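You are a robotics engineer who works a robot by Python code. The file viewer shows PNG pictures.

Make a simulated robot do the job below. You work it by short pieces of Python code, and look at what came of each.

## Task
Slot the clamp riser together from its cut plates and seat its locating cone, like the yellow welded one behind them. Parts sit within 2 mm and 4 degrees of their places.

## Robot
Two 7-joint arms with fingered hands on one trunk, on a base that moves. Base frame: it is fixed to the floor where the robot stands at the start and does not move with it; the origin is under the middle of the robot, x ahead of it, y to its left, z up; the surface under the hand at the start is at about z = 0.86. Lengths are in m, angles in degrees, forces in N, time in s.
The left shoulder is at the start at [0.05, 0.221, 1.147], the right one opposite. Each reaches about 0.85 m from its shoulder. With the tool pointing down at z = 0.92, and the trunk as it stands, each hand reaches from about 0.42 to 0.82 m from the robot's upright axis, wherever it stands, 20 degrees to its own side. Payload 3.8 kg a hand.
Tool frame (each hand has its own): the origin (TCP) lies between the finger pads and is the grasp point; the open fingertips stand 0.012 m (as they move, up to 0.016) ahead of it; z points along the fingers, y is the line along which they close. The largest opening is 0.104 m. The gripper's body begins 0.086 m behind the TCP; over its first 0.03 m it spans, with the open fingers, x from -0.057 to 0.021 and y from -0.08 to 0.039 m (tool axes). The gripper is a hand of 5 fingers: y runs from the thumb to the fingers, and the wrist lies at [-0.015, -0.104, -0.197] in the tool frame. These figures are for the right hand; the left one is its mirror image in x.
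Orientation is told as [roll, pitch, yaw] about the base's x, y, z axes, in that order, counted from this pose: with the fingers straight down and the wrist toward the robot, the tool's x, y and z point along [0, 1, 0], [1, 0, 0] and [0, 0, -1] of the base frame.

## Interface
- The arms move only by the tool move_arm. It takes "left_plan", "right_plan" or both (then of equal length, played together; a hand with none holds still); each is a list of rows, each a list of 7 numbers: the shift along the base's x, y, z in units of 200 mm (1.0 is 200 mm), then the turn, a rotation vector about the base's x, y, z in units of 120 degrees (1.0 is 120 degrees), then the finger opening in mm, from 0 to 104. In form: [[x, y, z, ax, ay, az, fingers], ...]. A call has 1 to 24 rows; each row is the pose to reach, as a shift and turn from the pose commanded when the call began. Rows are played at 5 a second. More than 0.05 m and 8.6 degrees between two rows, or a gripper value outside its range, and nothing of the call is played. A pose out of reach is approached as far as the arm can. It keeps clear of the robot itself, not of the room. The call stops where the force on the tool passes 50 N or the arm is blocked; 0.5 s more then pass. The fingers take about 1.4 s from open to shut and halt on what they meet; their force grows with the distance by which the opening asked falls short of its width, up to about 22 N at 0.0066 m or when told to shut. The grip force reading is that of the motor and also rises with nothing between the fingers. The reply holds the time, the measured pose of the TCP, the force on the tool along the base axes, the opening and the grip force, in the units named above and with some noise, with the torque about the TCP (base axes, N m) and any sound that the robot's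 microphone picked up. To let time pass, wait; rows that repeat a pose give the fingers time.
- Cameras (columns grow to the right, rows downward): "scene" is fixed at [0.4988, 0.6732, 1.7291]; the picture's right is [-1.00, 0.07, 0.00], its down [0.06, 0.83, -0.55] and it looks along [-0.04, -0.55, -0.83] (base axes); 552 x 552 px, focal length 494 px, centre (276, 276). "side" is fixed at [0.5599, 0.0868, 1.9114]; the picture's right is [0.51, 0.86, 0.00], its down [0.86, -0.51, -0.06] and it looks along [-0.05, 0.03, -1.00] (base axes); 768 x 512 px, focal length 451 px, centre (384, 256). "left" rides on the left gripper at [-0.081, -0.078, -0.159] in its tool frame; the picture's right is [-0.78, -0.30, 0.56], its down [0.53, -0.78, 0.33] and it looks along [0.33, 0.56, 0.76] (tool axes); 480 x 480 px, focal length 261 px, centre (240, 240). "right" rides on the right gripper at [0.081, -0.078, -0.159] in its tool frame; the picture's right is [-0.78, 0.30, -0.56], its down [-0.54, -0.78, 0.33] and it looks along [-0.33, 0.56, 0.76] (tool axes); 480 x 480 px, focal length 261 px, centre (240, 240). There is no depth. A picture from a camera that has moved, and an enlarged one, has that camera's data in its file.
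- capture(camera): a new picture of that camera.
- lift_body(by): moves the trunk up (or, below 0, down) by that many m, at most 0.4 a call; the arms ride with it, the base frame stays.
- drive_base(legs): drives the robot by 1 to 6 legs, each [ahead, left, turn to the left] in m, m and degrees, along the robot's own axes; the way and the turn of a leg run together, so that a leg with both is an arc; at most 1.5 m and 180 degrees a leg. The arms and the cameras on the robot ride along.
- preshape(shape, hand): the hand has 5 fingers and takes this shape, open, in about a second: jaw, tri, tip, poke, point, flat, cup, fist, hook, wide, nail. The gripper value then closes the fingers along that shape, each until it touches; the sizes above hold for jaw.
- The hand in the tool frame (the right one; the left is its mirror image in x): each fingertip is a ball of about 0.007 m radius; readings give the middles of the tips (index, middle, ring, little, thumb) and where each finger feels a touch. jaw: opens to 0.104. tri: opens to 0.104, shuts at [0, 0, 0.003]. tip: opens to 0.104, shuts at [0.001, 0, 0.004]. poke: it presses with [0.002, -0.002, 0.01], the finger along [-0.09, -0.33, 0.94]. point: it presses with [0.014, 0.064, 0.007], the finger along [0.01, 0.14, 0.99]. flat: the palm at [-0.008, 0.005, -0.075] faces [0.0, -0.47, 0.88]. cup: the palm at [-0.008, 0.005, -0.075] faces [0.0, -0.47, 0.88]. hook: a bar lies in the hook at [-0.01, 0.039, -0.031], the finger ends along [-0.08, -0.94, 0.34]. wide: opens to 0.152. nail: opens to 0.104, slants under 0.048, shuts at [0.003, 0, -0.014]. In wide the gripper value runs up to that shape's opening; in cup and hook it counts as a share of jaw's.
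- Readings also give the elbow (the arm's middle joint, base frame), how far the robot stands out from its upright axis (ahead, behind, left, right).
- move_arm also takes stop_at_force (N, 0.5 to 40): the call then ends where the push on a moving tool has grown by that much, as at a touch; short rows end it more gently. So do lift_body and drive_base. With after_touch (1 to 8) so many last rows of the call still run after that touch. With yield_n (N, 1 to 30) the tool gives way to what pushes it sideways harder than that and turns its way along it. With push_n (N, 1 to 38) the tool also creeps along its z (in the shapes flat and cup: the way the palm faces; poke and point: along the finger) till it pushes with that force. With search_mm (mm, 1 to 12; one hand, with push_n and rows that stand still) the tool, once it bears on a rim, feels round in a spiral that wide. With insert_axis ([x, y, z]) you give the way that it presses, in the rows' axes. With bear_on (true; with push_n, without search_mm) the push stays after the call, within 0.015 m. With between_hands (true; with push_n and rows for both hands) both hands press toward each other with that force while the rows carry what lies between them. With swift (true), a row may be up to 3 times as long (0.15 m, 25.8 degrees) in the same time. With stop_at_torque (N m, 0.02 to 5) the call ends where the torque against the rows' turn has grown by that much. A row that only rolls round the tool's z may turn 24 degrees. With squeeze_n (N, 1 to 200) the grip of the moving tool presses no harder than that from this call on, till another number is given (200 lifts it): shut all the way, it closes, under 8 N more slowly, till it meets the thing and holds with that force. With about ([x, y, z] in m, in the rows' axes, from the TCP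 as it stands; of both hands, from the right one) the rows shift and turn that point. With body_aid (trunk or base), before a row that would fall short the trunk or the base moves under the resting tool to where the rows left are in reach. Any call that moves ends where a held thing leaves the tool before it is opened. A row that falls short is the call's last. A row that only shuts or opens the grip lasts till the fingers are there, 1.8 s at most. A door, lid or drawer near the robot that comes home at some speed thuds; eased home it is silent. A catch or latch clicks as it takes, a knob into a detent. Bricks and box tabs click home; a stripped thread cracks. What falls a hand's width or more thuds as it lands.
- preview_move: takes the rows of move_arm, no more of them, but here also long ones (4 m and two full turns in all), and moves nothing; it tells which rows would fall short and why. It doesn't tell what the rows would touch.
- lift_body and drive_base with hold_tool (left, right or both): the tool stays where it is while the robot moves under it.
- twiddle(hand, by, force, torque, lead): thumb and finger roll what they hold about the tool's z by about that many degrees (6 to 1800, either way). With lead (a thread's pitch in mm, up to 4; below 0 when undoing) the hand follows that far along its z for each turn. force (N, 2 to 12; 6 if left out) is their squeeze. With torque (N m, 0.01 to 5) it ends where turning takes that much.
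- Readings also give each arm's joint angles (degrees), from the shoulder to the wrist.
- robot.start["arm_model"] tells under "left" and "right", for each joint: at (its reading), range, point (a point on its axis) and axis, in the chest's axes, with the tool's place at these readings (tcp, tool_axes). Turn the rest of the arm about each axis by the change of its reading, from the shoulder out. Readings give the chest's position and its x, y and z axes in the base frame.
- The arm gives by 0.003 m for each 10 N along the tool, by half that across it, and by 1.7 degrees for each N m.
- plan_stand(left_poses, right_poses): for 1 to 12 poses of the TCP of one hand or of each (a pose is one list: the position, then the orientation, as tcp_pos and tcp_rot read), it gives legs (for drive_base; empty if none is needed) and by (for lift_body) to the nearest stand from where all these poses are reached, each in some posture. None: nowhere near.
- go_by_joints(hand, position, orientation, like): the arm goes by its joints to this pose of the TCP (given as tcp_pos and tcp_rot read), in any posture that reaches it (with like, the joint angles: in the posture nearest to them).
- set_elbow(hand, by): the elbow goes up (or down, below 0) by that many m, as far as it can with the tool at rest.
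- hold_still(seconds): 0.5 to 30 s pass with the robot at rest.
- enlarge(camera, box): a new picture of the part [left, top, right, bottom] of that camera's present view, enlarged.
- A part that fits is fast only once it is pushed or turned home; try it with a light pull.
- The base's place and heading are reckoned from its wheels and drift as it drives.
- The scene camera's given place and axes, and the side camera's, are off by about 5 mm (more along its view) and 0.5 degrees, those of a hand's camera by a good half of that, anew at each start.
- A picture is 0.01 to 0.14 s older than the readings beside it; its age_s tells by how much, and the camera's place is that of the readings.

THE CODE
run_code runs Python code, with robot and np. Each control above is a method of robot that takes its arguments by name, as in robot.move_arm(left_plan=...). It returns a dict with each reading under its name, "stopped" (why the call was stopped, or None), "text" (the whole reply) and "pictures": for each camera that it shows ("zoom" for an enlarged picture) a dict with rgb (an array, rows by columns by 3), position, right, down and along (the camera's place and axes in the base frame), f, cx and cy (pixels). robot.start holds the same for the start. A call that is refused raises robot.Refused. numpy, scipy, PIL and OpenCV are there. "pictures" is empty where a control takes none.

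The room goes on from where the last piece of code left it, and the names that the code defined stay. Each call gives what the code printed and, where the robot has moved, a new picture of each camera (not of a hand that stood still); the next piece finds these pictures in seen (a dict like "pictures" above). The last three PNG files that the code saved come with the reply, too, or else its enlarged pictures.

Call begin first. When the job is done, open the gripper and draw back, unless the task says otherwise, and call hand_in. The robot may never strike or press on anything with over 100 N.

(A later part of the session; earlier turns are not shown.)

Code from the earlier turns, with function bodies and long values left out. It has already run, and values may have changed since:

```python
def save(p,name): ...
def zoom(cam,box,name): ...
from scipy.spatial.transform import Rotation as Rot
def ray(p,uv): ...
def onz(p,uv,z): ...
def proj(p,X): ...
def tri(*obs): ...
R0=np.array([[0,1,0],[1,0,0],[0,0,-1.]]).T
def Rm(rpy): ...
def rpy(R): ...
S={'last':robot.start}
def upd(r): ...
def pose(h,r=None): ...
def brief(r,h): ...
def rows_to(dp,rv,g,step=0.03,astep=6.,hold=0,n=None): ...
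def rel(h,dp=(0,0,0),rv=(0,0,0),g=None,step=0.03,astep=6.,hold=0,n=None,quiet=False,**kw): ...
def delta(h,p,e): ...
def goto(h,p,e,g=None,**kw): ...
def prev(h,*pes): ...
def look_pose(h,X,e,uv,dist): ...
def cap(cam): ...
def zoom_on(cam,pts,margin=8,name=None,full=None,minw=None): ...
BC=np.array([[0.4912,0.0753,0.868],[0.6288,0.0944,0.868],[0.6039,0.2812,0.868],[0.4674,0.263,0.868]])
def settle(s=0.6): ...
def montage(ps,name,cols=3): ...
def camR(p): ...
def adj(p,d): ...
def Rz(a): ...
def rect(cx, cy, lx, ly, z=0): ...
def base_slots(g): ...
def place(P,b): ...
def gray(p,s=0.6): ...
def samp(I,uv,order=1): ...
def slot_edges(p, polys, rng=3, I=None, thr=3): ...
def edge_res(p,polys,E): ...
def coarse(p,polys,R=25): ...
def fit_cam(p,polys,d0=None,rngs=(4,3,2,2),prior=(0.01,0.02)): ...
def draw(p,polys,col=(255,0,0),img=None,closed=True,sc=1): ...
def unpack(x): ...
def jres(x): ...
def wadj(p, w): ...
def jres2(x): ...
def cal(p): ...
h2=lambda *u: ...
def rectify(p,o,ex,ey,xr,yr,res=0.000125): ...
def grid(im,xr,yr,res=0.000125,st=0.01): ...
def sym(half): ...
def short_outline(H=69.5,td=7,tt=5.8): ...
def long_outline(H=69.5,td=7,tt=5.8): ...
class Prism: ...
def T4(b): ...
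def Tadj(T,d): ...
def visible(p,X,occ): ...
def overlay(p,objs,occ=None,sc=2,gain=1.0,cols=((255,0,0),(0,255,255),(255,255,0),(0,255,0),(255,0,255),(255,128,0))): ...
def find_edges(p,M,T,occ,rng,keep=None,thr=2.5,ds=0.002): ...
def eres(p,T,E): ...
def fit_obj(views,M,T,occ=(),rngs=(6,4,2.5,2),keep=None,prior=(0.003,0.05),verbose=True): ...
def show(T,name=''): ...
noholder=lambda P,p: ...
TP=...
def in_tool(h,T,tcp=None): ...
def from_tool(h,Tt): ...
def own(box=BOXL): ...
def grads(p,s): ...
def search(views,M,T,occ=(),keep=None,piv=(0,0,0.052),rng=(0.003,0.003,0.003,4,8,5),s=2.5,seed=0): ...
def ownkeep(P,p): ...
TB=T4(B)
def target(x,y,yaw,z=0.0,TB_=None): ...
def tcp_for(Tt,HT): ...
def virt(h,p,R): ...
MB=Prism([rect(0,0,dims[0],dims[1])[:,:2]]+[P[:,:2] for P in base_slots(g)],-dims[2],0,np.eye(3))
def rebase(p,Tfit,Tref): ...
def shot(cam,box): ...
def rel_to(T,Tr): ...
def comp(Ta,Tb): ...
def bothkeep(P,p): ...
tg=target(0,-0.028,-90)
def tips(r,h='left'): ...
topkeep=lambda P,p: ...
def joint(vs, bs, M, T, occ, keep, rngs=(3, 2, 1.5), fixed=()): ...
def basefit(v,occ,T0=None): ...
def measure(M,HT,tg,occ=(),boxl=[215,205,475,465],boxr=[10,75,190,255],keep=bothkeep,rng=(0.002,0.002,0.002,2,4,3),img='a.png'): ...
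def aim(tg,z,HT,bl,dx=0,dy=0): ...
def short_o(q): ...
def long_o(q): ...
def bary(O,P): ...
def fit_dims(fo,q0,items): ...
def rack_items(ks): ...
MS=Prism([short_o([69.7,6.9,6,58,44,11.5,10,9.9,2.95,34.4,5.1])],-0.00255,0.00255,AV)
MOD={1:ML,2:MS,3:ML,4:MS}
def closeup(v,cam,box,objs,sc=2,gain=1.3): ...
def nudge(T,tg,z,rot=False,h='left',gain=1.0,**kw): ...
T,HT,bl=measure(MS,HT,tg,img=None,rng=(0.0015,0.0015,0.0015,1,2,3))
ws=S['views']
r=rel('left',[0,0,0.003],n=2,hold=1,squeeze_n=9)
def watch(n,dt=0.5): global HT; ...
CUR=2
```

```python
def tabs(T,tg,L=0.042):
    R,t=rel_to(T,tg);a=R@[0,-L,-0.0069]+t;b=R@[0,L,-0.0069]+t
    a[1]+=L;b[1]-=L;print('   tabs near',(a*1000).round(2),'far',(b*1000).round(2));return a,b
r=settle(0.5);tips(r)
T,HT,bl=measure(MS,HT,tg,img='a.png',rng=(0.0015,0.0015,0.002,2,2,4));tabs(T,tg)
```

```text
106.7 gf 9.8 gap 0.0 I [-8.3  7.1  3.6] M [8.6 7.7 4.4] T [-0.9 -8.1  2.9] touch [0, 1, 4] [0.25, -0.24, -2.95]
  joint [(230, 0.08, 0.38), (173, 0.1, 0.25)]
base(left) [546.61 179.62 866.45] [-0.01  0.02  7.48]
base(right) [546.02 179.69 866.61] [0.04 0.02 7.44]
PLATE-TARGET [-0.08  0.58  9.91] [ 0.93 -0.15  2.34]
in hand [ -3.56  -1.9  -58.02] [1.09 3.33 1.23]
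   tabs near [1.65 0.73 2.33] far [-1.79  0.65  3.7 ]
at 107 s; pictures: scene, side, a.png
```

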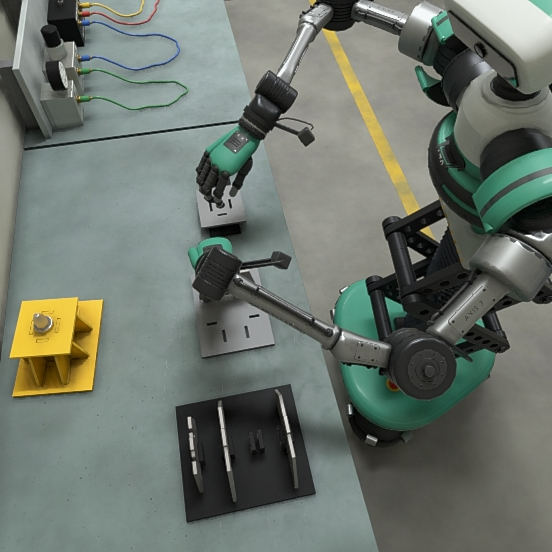

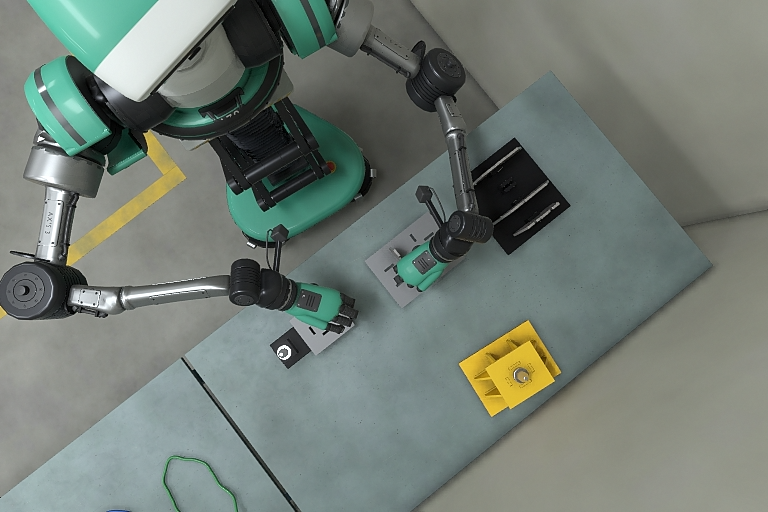

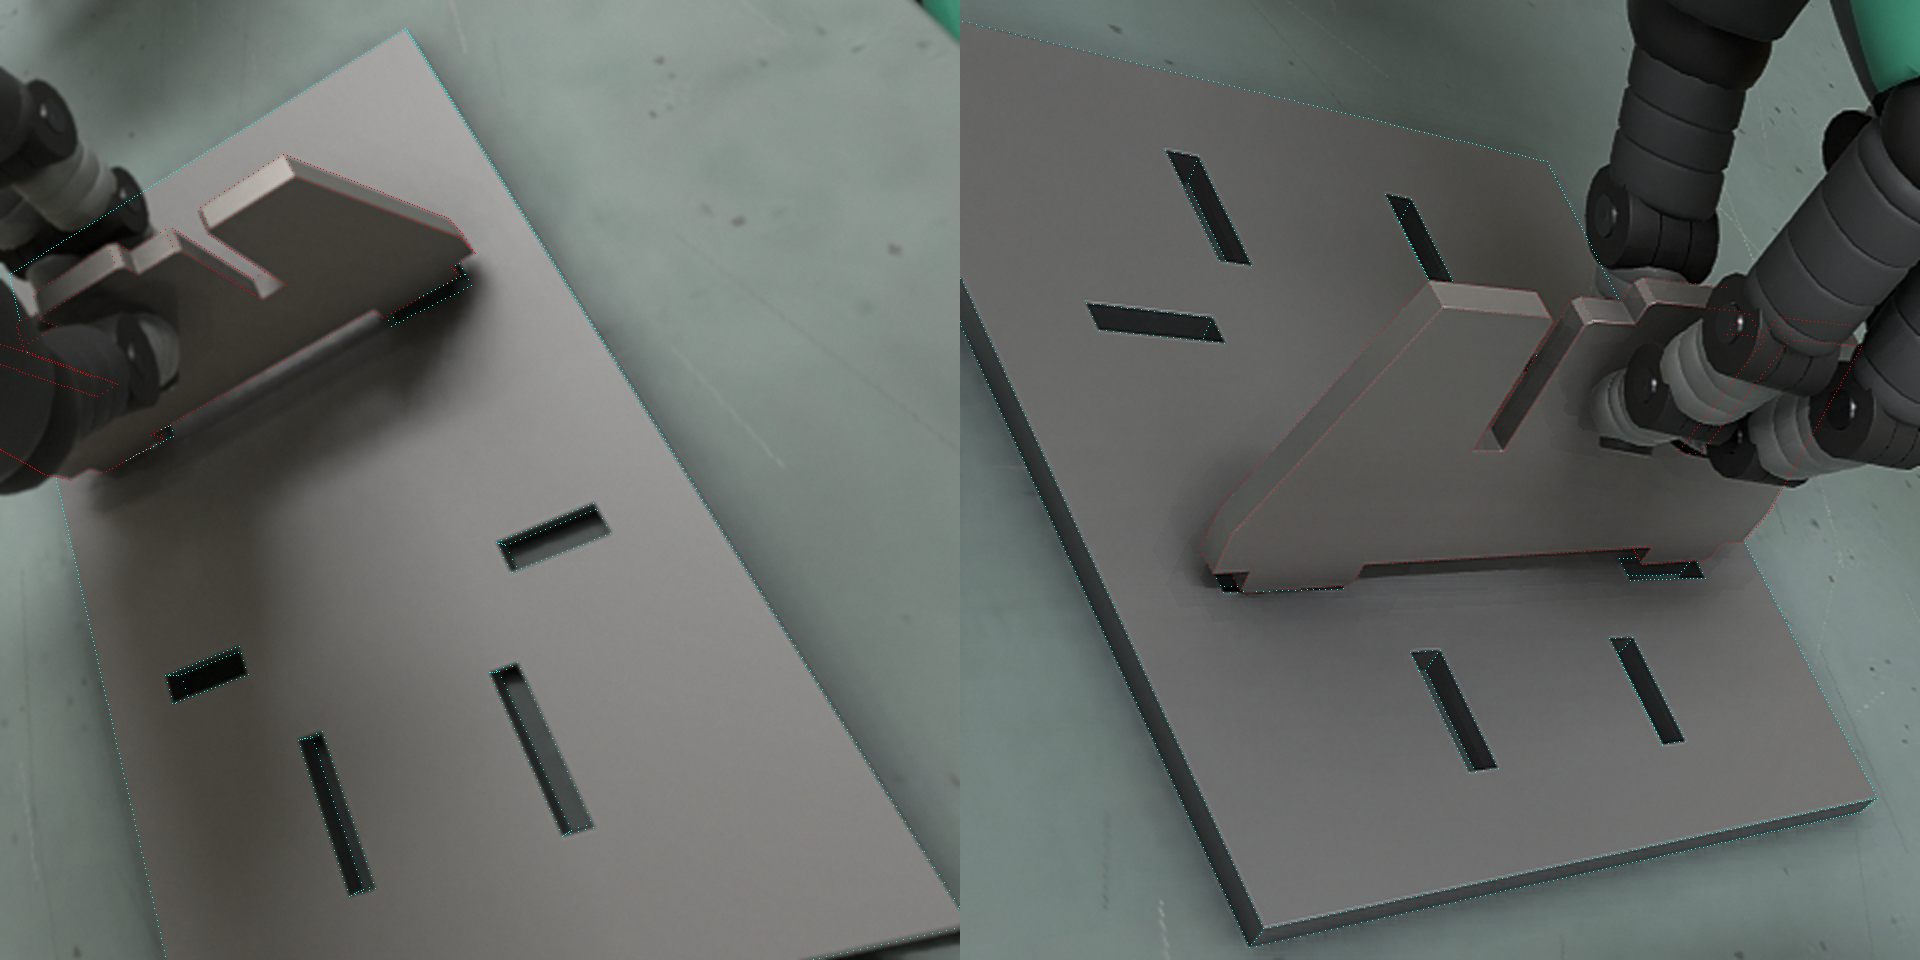

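```python
r=nudge(T,tg,0.0075,rot='yaw',n=3,hold=1);tips(r)
T,HT,bl=measure(MS,HT,tg,img='a.png',rng=(0.0015,0.0015,0.002,2,2,4));tabs(T,tg)
```

```text
nudge [-0.5273 -0.233  -2.4131] [ 0.      0.     -2.3452]
left t 107.7 pos [0.5517, 0.1519, 0.9336] rot [-0.2, -3.6, -84.1] F [-0.3, 0.5, -2.9] T [0.02, -0.04, 0.04] gap 0.0 gf 8.6 stopped None
107.7 gf 8.6 gap 0.0 I [-8.3  7.1  3.6] M [8.6 7.7 4.4] T [-0.9 -8.1  2.9] touch [0, 1, 4] None
  joint [(223, 0.1, 0.35), (167, 0.1, 0.29)]
base(left) [546.69 178.9  866.54] [-0.01  0.    7.45]
base(right) [546.05 179.66 866.54] [0.05 0.02 7.44]
PLATE-TARGET [ 0.27 -0.75  8.53] [ 0.84 -0.19 -0.16]
in hand [ -2.78  -2.   -58.48] [1.13 3.39 1.4 ]
   tabs near [ 0.18 -0.65  1.01] far [ 0.4  -0.66  2.24]
at 108 s; pictures: scene, side, a.png
```

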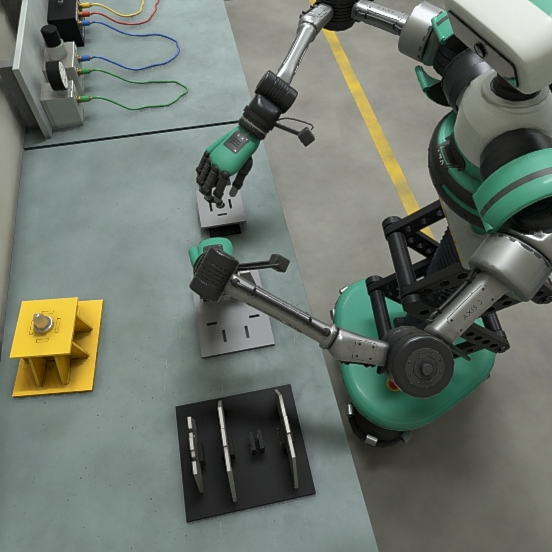

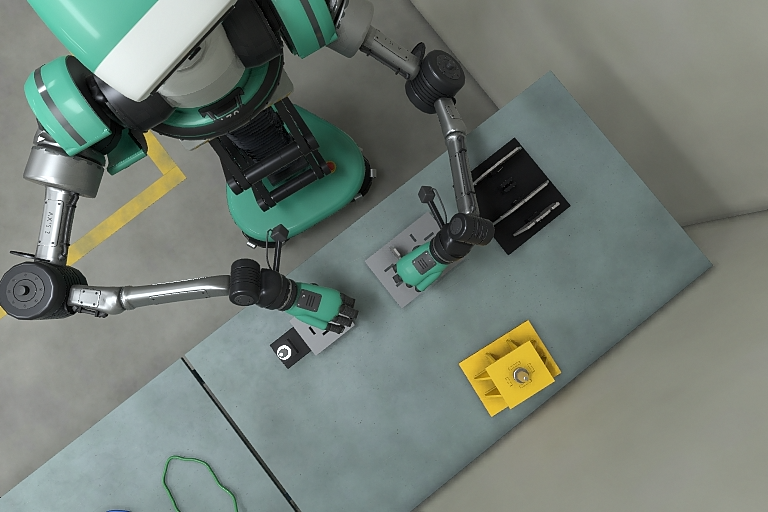

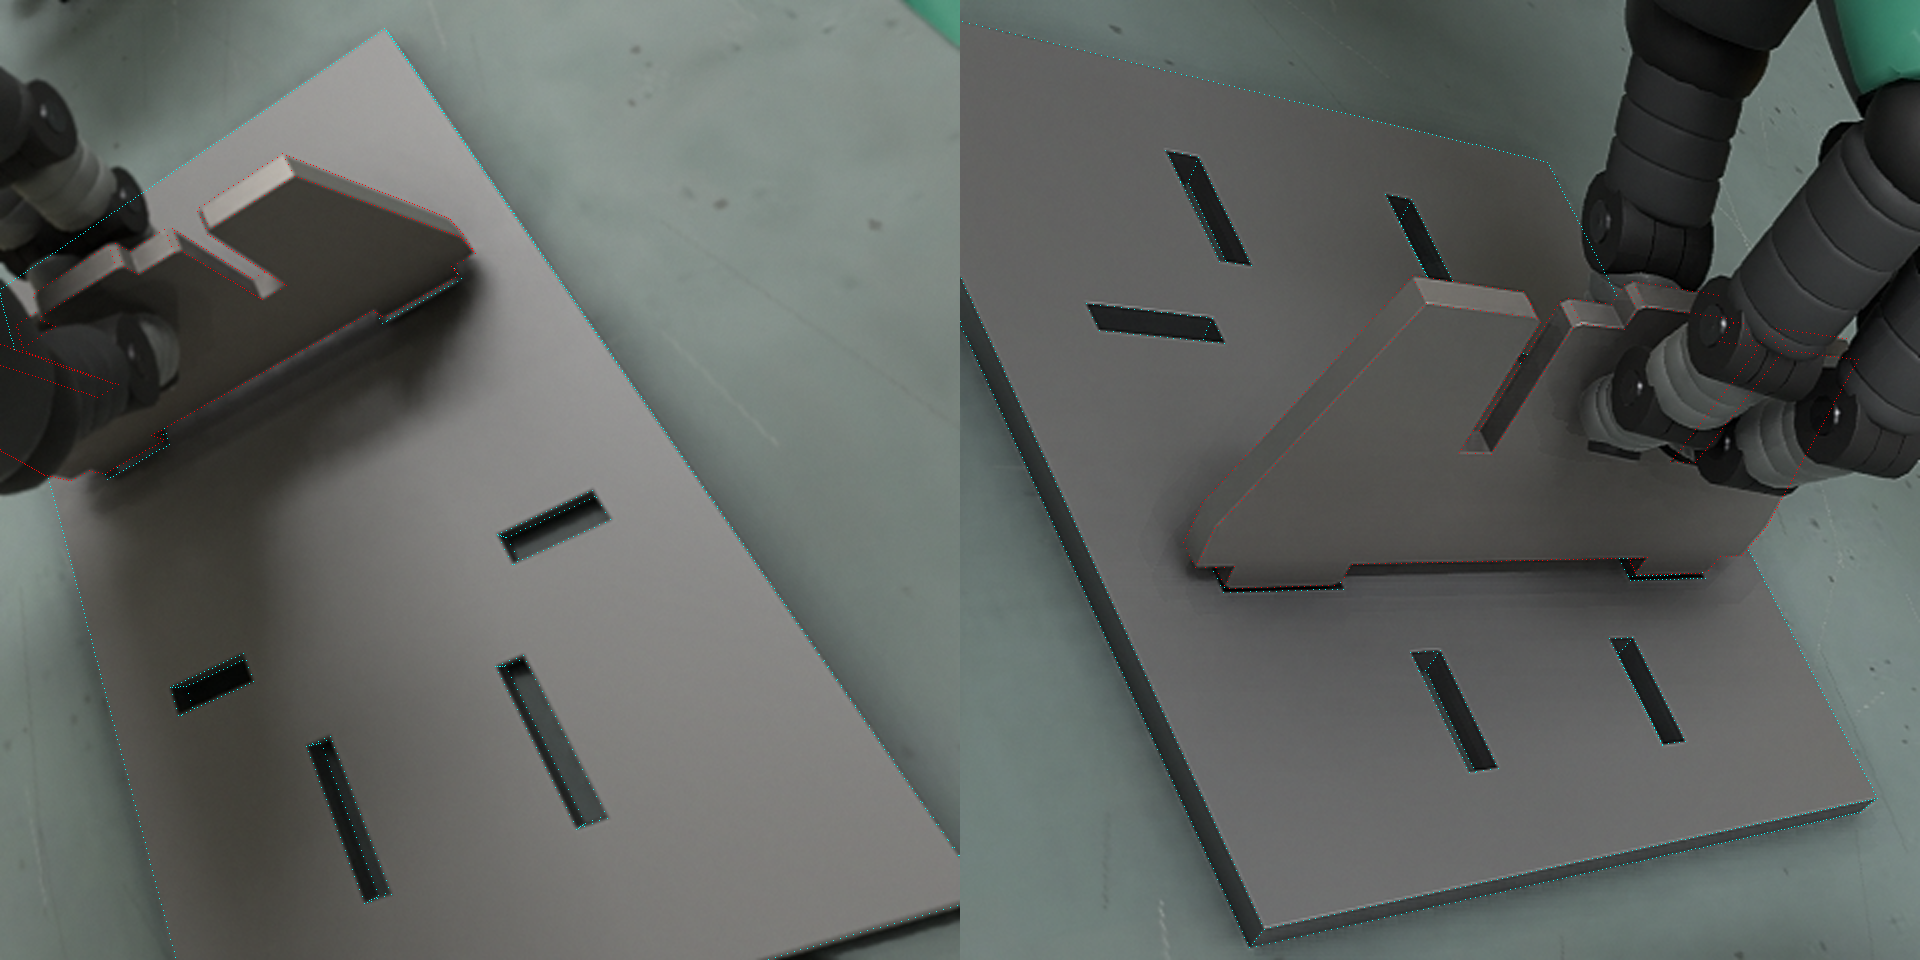

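```python
r=rel('left',[0.0002,0.0001,-0.0045],n=3,hold=1,stop_at_force=4);tips(r)
T,HT,bl=measure(MS,HT,tg,img='a.png',rng=(0.0015,0.0015,0.003,2,2,3));tabs(T,tg)
```

```text
left t 108.8 pos [0.5525, 0.1498, 0.9268] rot [-0.2, -3.6, -84.1] F [1.2, 0.7, -3.1] T [-0.02, -0.01, 0.03] gap 0.0 gf 9.3 stopped None
108.8 gf 9.3 gap 0.0 I [-8.3  7.1  3.6] M [8.6 7.7 4.4] T [-0.9 -8.1  2.9] touch [0, 1, 4] None
  joint [(213, 0.09, 0.28), (144, 0.09, 0.26)]
base(left) [546.44 179.1  865.89] [-0.02  0.01  7.4 ]
base(right) [546.01 179.65 866.51] [0.04 0.02 7.44]
PLATE-TARGET [0.27 0.18 2.81] [ 1.07  0.31 -0.03]
in hand [ -5.16  -1.89 -57.9 ] [1.36 3.89 1.49]
   tabs near [ 0.2   0.32 -4.88] far [ 0.26  0.3  -3.31]
at 109 s; pictures: scene, left, side, a.png
```

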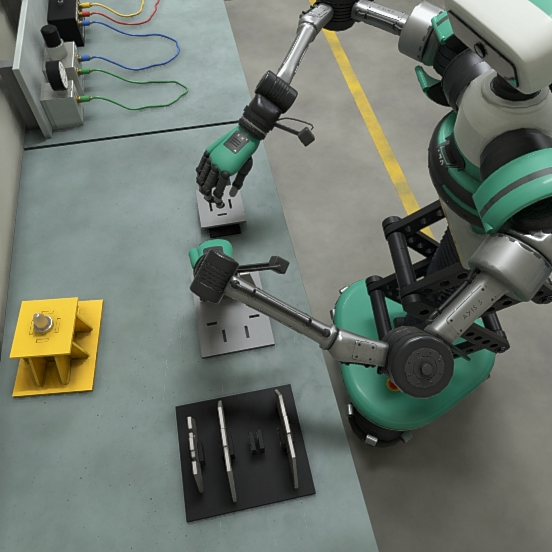

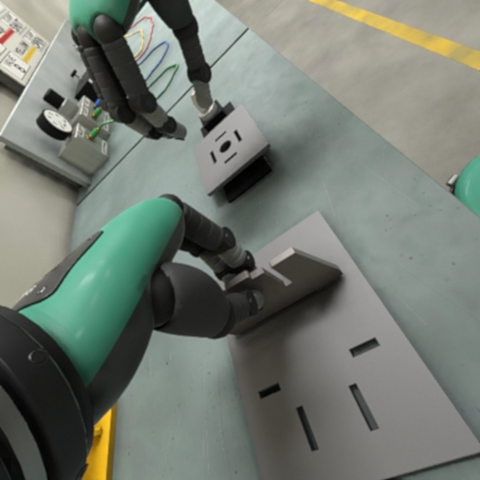

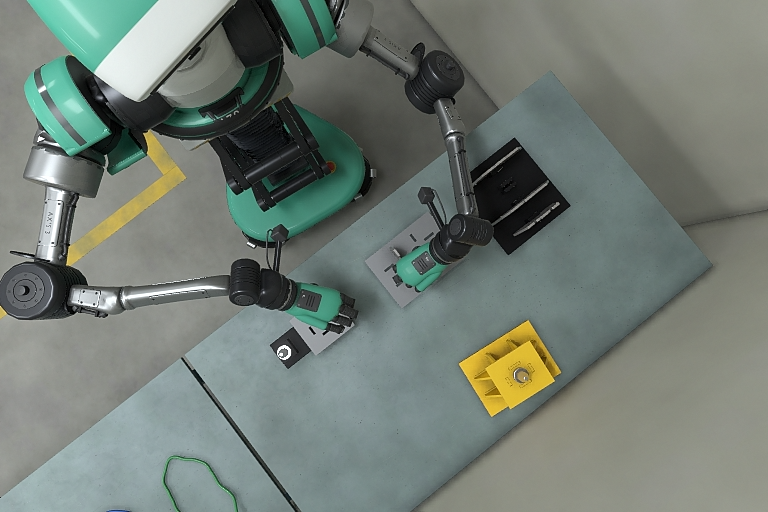

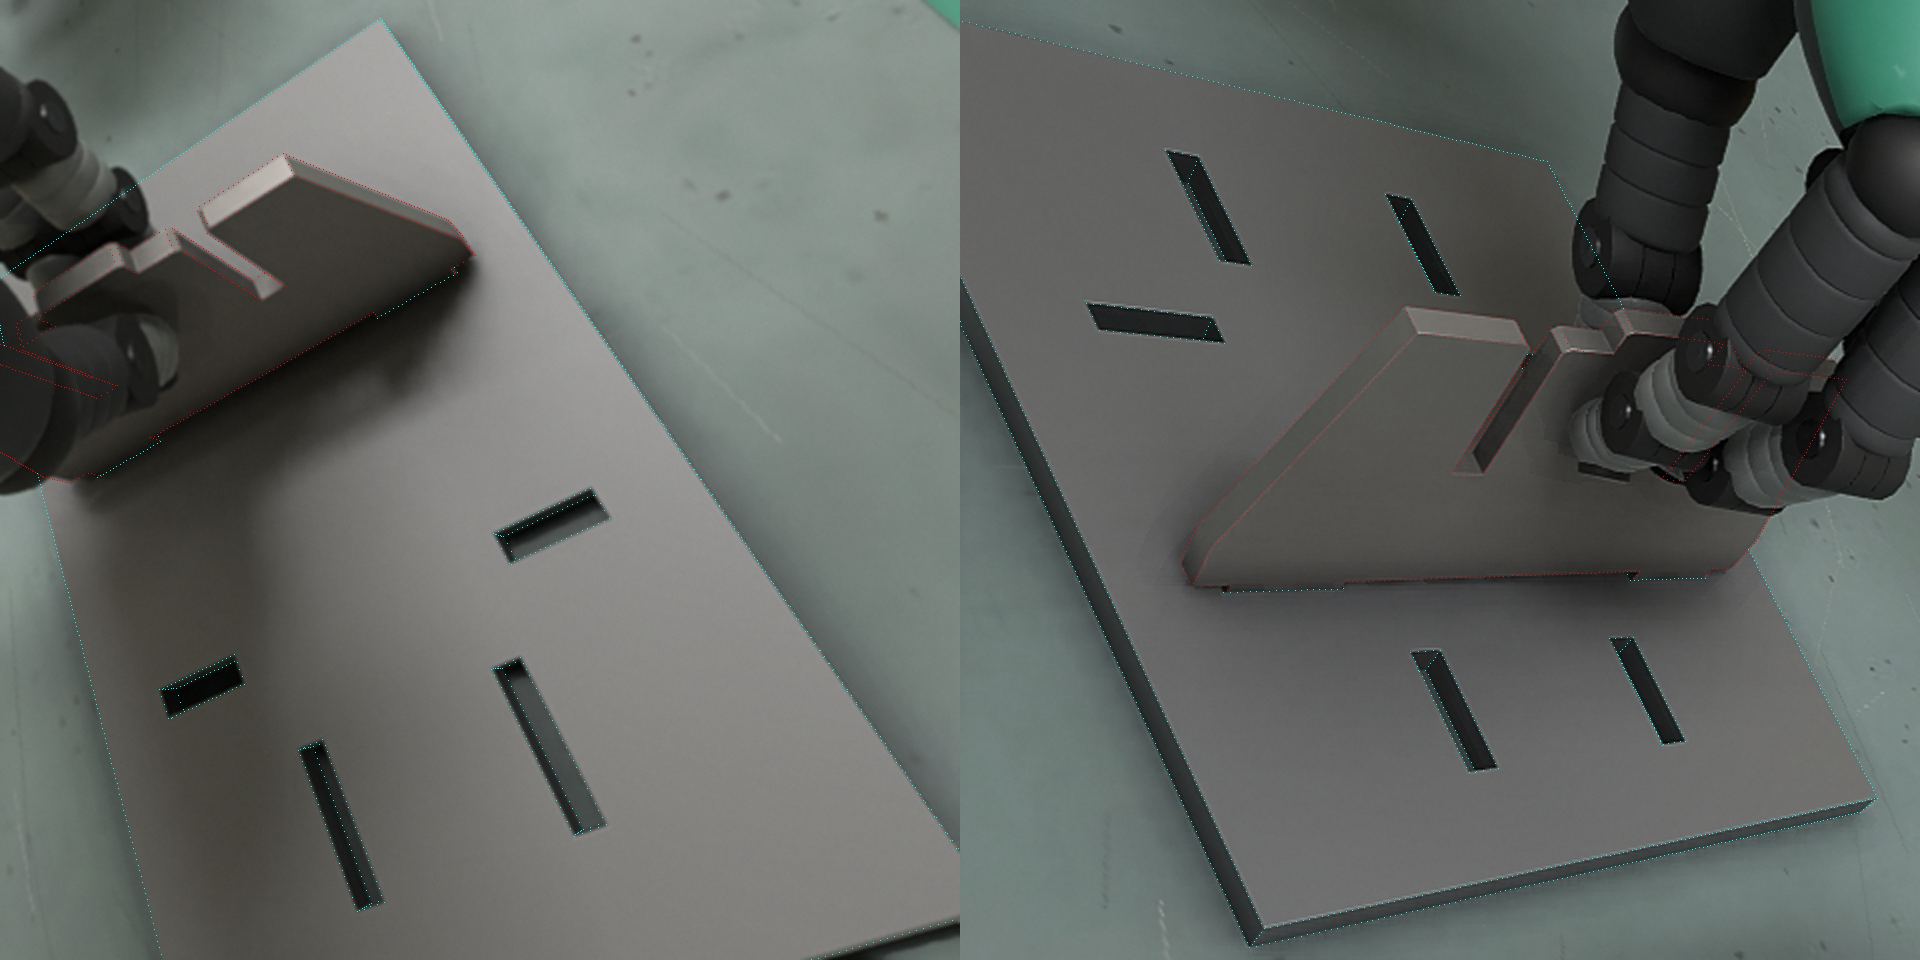

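```python
r=rel('left',[0,0,-0.005],n=5,hold=2,stop_at_force=5);tips(r)
r=settle(0.5);tips(r)
T,HT,bl=measure(MS,HT,tg,img='a.png',rng=(0.0015,0.0015,0.003,2,2,3));tabs(T,tg)
```

```text
left t 110.4 pos [0.5543, 0.1513, 0.9239] rot [-0.2, -3.6, -84.1] F [0.5, 0.4, -0.2] T [0.0, 0.03, 0.01] gap 0.0 gf 9.1 stopped None
110.4 gf 9.1 gap 0.0 I [-8.3  7.1  3.6] M [8.6 7.7 4.4] T [-0.9 -8.1  2.9] touch [0, 1, 4] [0.01, 0.36, 0.02]
110.9 gf 9.6 gap 0.0 I [-8.3  7.1  3.6] M [8.6 7.7 4.4] T [-0.9 -8.1  2.9] touch [0, 1, 4] [-0.45, 0.05, 0.48]
  joint [(208, 0.09, 0.31), (135, 0.09, 0.32)]
base(left) [546.23 178.93 867.3 ] [-0.02  0.    7.41]
base(right) [546.02 179.61 866.56] [0.04 0.02 7.44]
PLATE-TARGET [0.32 0.13 0.48] [0.07 0.2  0.05]
in hand [ -3.54  -4.22 -56.01] [0.37 3.78 1.57]
   tabs near [ 0.33  0.13 -6.47] far [ 0.26  0.13 -6.36]
at 111 s; pictures: scene, side, a.png
```

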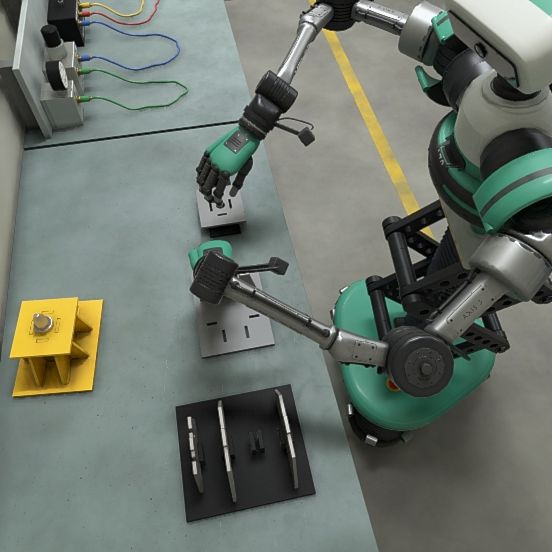

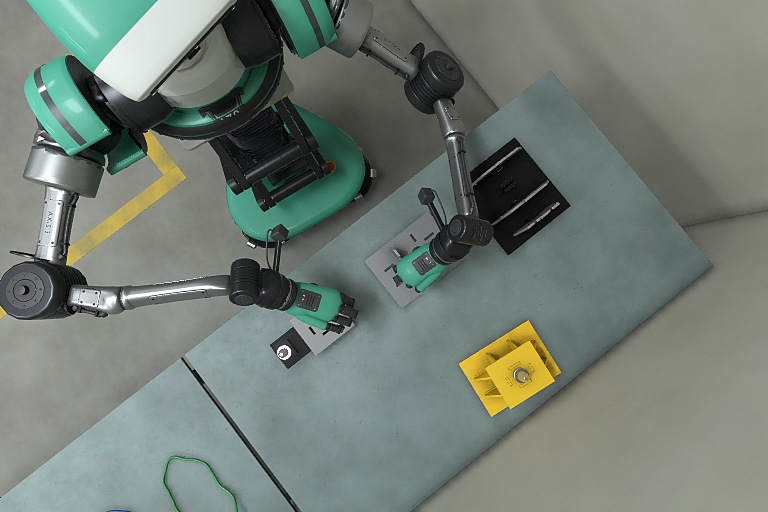

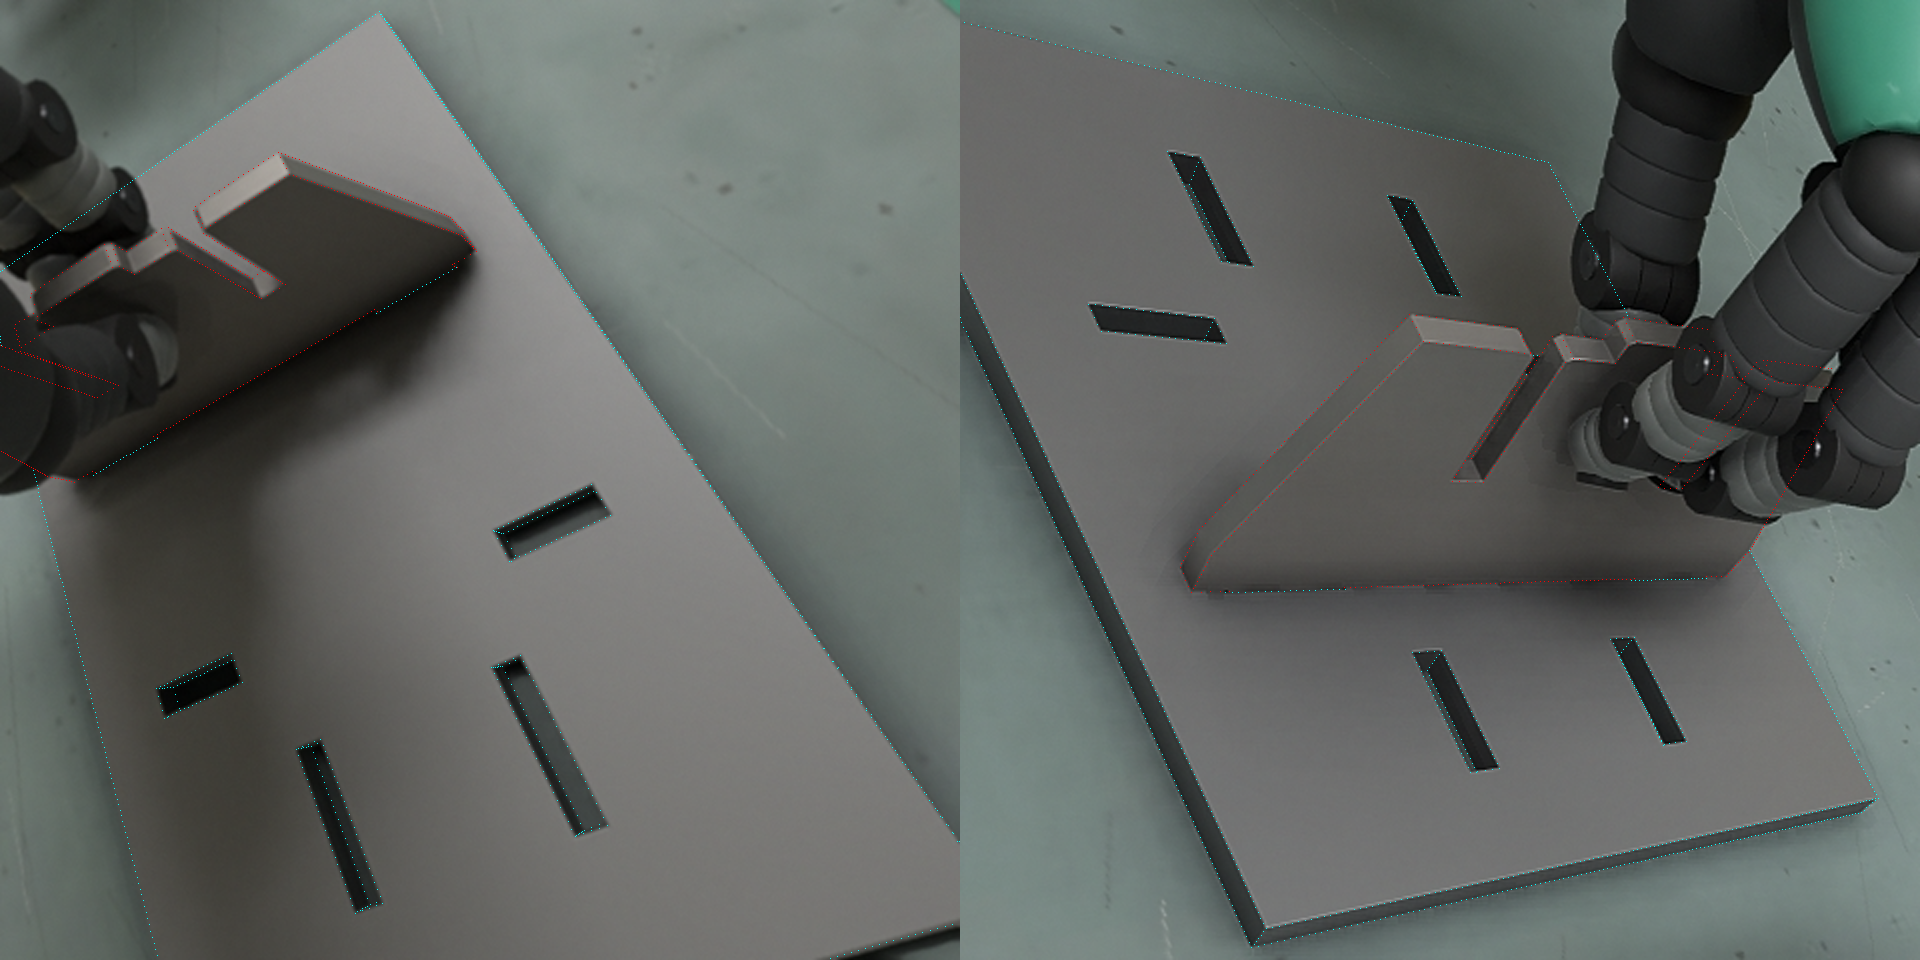

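```python
r=rel('left',g=12,hold=1);r=rel('left',g=24,hold=1);tips(r)
r=rel('left',[0,0,0.05],step=0.007,stop_at_force=5)
r=rel('left',[0,0.02,0.04],step=0.02,hold=1)
settle(0.5)
def placed_fit(items,boxr=[10,75,190,255],extra=(),img='a.png'):
    # items: list of (model, pose guess, target)
    vs=[shot('right',boxr)]+list(extra);objs=[(M,T) for M,T,_ in items]
    bs=[basefit(v,objs) for v in vs];out=[]
    for i,(M,T,t) in enumerate(items):
        T2,ws,b2=joint(vs,bs,M,T,[o for j,o in enumerate(objs) if j!=i],None);show(rel_to(T2,t),'placed %d'%i);out.append((M,T2))
    for b in b2:show(b,'base')
    if img:montage([overlay(v,out+[(MB,TB)]) for v in ws],img,2)
    return out
tgA=tg
PLACED=placed_fit([(MS,tgA,tgA)],extra=[cal(zoom_on('left',np.vstack([BC,BC.mean(0)+[0,-0.03,0.08]]),4))])
```

```text
left t 112.6 pos [0.5522, 0.1519, 0.923] rot [-0.2, -3.6, -84.1] F [-0.1, 0.6, -0.2] T [-0.01, 0.03, 0.01] gap 0.0122 gf 0.0 stopped None
left t 113.6 pos [0.5522, 0.1518, 0.923] rot [-0.2, -3.6, -84.1] F [0.1, -0.1, -0.1] T [-0.01, 0.0, 0.03] gap 0.0232 gf 0.0 stopped None
113.6 gf 0.0 gap 0.0232 I [-8.1 19.4  3.9] M [ 8.9 19.5  3.9] T [  0.1 -19.8   2.3] touch [] [0.25, -0.18, 0.22]
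left t 116.2 pos [0.5558, 0.1521, 0.9754] rot [-0.2, -3.6, -84.1] F [1.1, 0.8, 0.6] T [0.0, -0.04, -0.01] gap 0.0232 gf 0.0 stopped None
left t 117.9 pos [0.5529, 0.1722, 1.0136] rot [-0.2, -3.6, -84.1] F [0.1, -0.1, 0.2] T [0.01, -0.01, 0.0] gap 0.0232 gf 0.0 stopped None
  joint [(306, 0.1, 0.24), (309, 0.09, 0.38)]
placed 0 [ 0.34 -0.11  0.38] [-0.05  0.02 -0.07]
base [546.04 179.67 866.51] [0.04 0.03 7.44]
base [546.45 178.46 866.62] [ 0.03 -0.02  7.4 ]
at 118 s; pictures: scene, left, side, a.png
```

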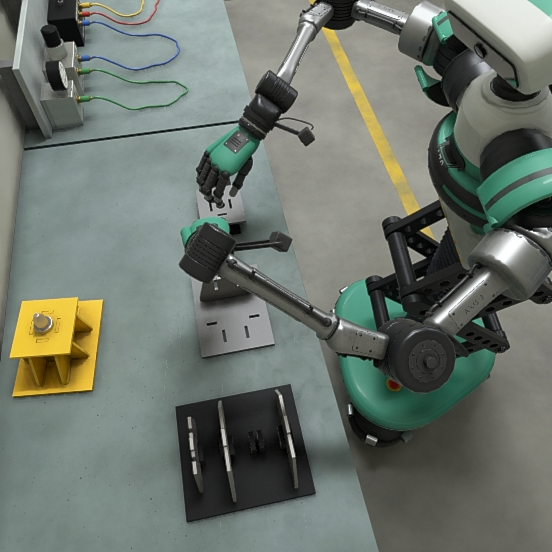

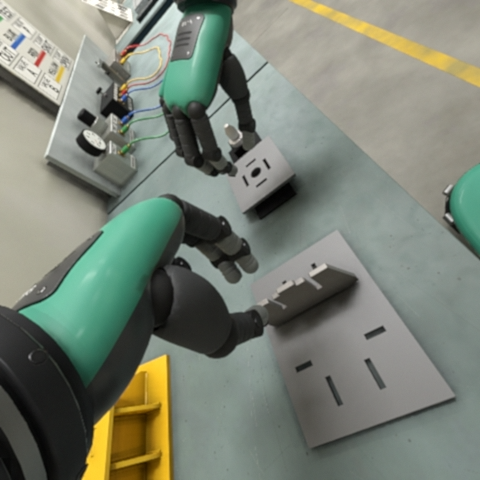

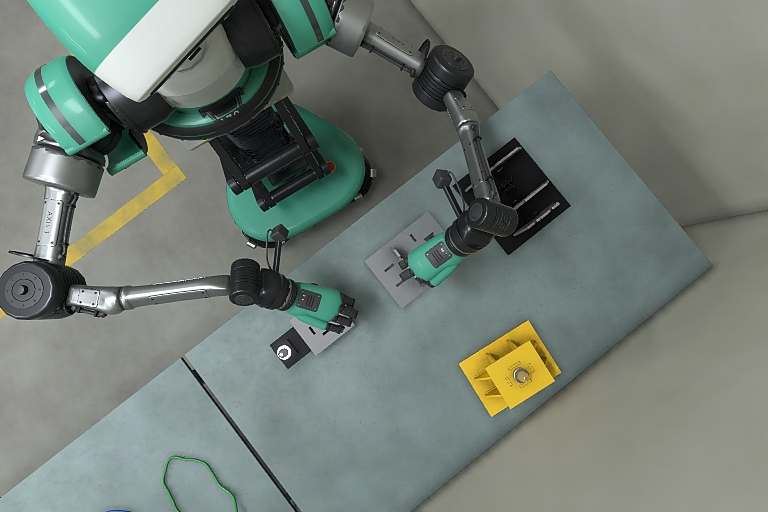

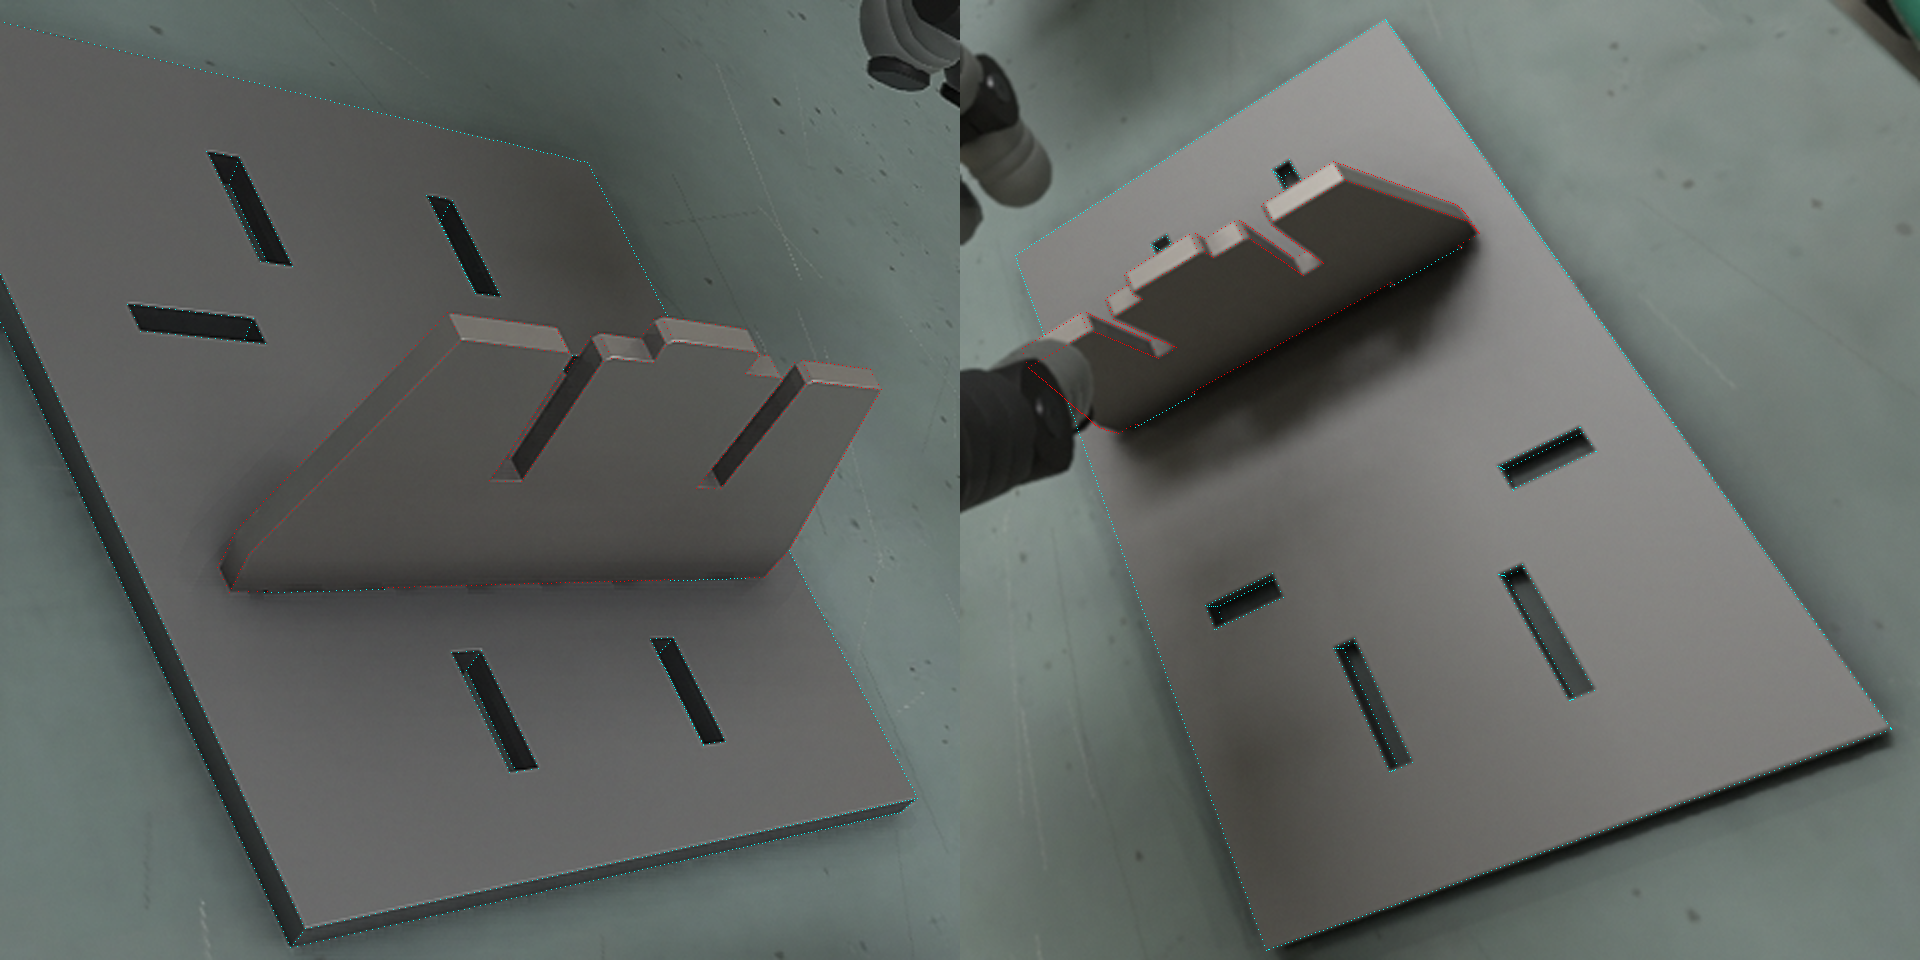

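```python
def approach(k,depth=0.015):
    c=TP[k][1];zg=c[2]+0.0697-depth
    goto('left',[c[0],c[1],1.0],[0,0,7.2],g=24,step=0.025,astep=5,hold=1)
    goto('left',[c[0],c[1],0.965],[0,0,7.2],step=0.012,hold=2)
    goto('left',[c[0],c[1],zg],[0,0,7.2],step=0.005,hold=2,stop_at_force=5)
    settle(0.5)
    v=own([205,190,405,390]);kp=lambda P,p:noholder(P,p)&(P[:,1]<0.005)
    T=search([v],MOD[k],TP[k],keep=kp,rng=(0.003,0.003,0.003,.2,.2,.5));T=fit_obj([v],MOD[k],T,keep=kp,rngs=(3,2));show(T)
    H=in_tool('left',T);show((R0@H[0],R0@H[1]),'rel tool')
    montage([overlay(v,[(MOD[k],T)],sc=1)],'a.png',1)
    return H
HT=approach(4)
```

```text
left t 122.5 pos [0.6095, 0.4619, 0.9998] rot [0.3, 0.1, 7.4] F [0.0, -0.4, 0.1] T [0.0, 0.01, -0.02] gap 0.0232 gf 0.1 stopped None
left t 123.6 pos [0.61, 0.4611, 0.9631] rot [-0.1, -0.2, 6.9] F [-0.3, -0.2, 0.0] T [0.01, 0.01, 0.0] gap 0.0232 gf 0.1 stopped None
left t 125.8 pos [0.6074, 0.4628, 0.9274] rot [-0.1, -0.1, 7.4] F [0.3, -0.1, 0.7] T [0.02, 0.0, -0.03] gap 0.0232 gf 0.0 stopped None
  fit [(192, 0.19)]
 [607.83 461.24 871.75] [-0.21 -0.    7.31]
rel tool [  0.12  -1.5  -55.45] [-0.11  0.1  -0.09]
at 126 s; pictures: scene, left, side, a.png
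```

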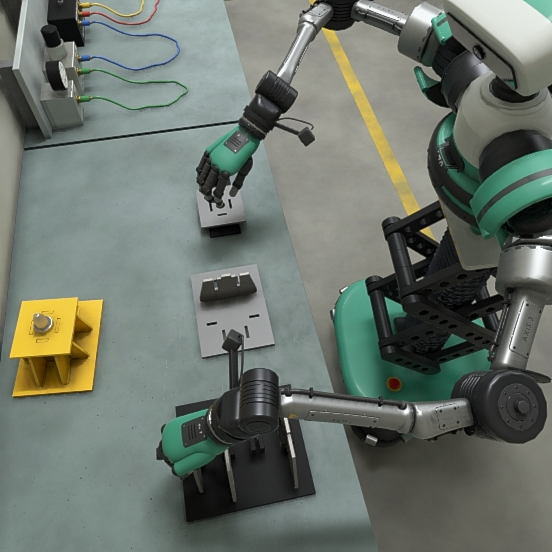

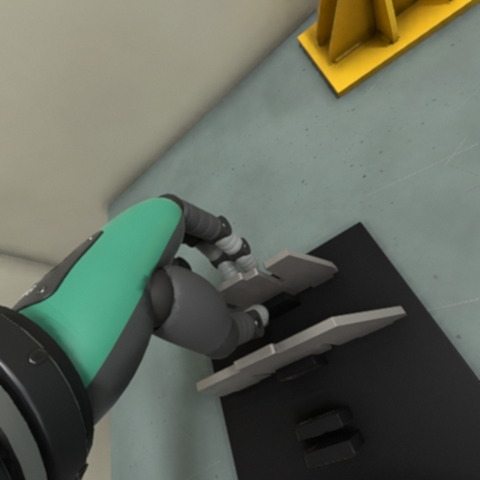

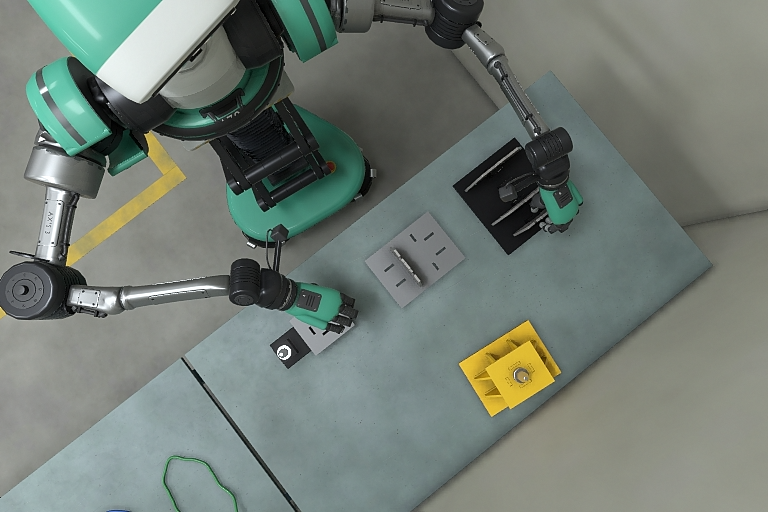

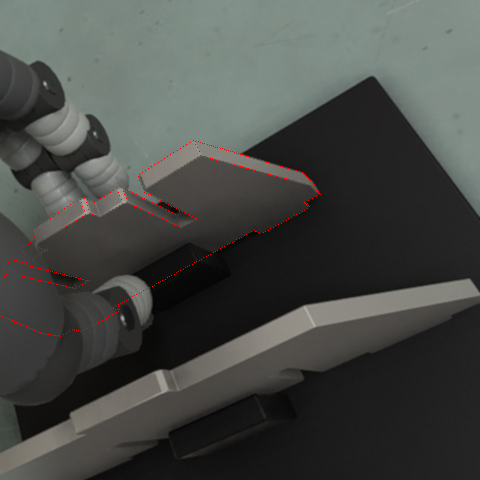

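```python
CUR=4
r=rel('left',g=10,hold=0)
r=rel('left',g=0,hold=4,squeeze_n=10);tips(r)
r=settle(1.0);tips(r)
r=rel('left',[0,0,0.012],step=0.003,hold=2,stop_at_force=12);tips(r)
watch(1)
r=rel('left',[0,0,0.022],step=0.004,hold=1,stop_at_force=8);tips(r)
watch(2)
```

```text
left t 127.4 pos [0.6074, 0.4628, 0.9272] rot [-0.1, -0.1, 7.4] F [0.6, -0.4, 0.5] T [0.03, 0.01, -0.05] gap 0.0112 gf 0.0 stopped None
left t 129.7 pos [0.6075, 0.4639, 0.928] rot [-0.1, 0.0, 7.4] F [0.3, -0.1, 0.4] T [-0.01, -0.01, -0.06] gap 0.0006 gf 10.0 stopped None
129.7 gf 10.0 gap 0.0006 I [-7.8  6.7  4. ] M [9.5 8.  4.2] T [-0.2 -8.5  3.1] touch [0, 1, 4] [0.57, -0.23, -0.06]
130.7 gf 10.0 gap 0.0006 I [-7.8  6.7  4. ] M [9.5 8.  4.2] T [-0.2 -8.5  3.1] touch [0, 1, 4] [0.43, -0.09, 0.11]
left t 132.1 pos [0.608, 0.4645, 0.9397] rot [-0.1, -0.1, 7.4] F [0.8, 0.3, -3.1] T [0.0, -0.03, 0.0] gap 0.0006 gf 10.0 stopped None
132.1 gf 10.0 gap 0.0006 I [-7.8  6.7  4. ] M [8.2 8.2 3.6] T [-0.2 -8.5  3.1] touch [0, 1, 4] [-0.03, -0.19, -2.5]
132.6 gf 10.0 gap 0.0006 I [-7.8  6.7  4. ] M [8.2 8.2 3.6] T [-0.2 -8.5  3.1] touch [0, 1, 4] [0.14, -0.03, -2.91]
      in hand [ -0.42  -0.51 -55.2 ] [-0.85  0.36 -0.3 ]
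left t 134.3 pos [0.6065, 0.4627, 0.9604] rot [-0.1, -0.1, 7.4] F [-0.1, -0.3, -3.0] T [0.03, -0.01, -0.02] gap 0.0006 gf 9.6 stopped None
134.3 gf 9.6 gap 0.0006 I [-7.8  6.7  4. ] M [8.2 8.2 3.6] T [-0.2 -8.5  3.1] touch [0, 1, 4] None
134.8 gf 10.1 gap 0.0006 I [-7.8  6.7  4. ] M [8.2 8.2 3.6] T [-0.2 -8.5  3.1] touch [0, 1, 4] [-0.18, 0.03, -2.84]
      in hand [ -0.78  -2.04 -53.93] [-1.01  1.57 -0.5 ]
135.3 gf 9.7 gap 0.0006 I [-7.8  6.7  4. ] M [8.2 8.2 3.6] T [-0.2 -8.5  3.1] touch [0, 1, 4] [-0.44, 0.57, -2.71]
      in hand [ -0.83  -2.02 -53.95] [-0.99  1.56 -0.5 ]
at 135 s; pictures: scene, left, side, 242_zoom.png, 245_zoom.png, 247_zoom.png
```

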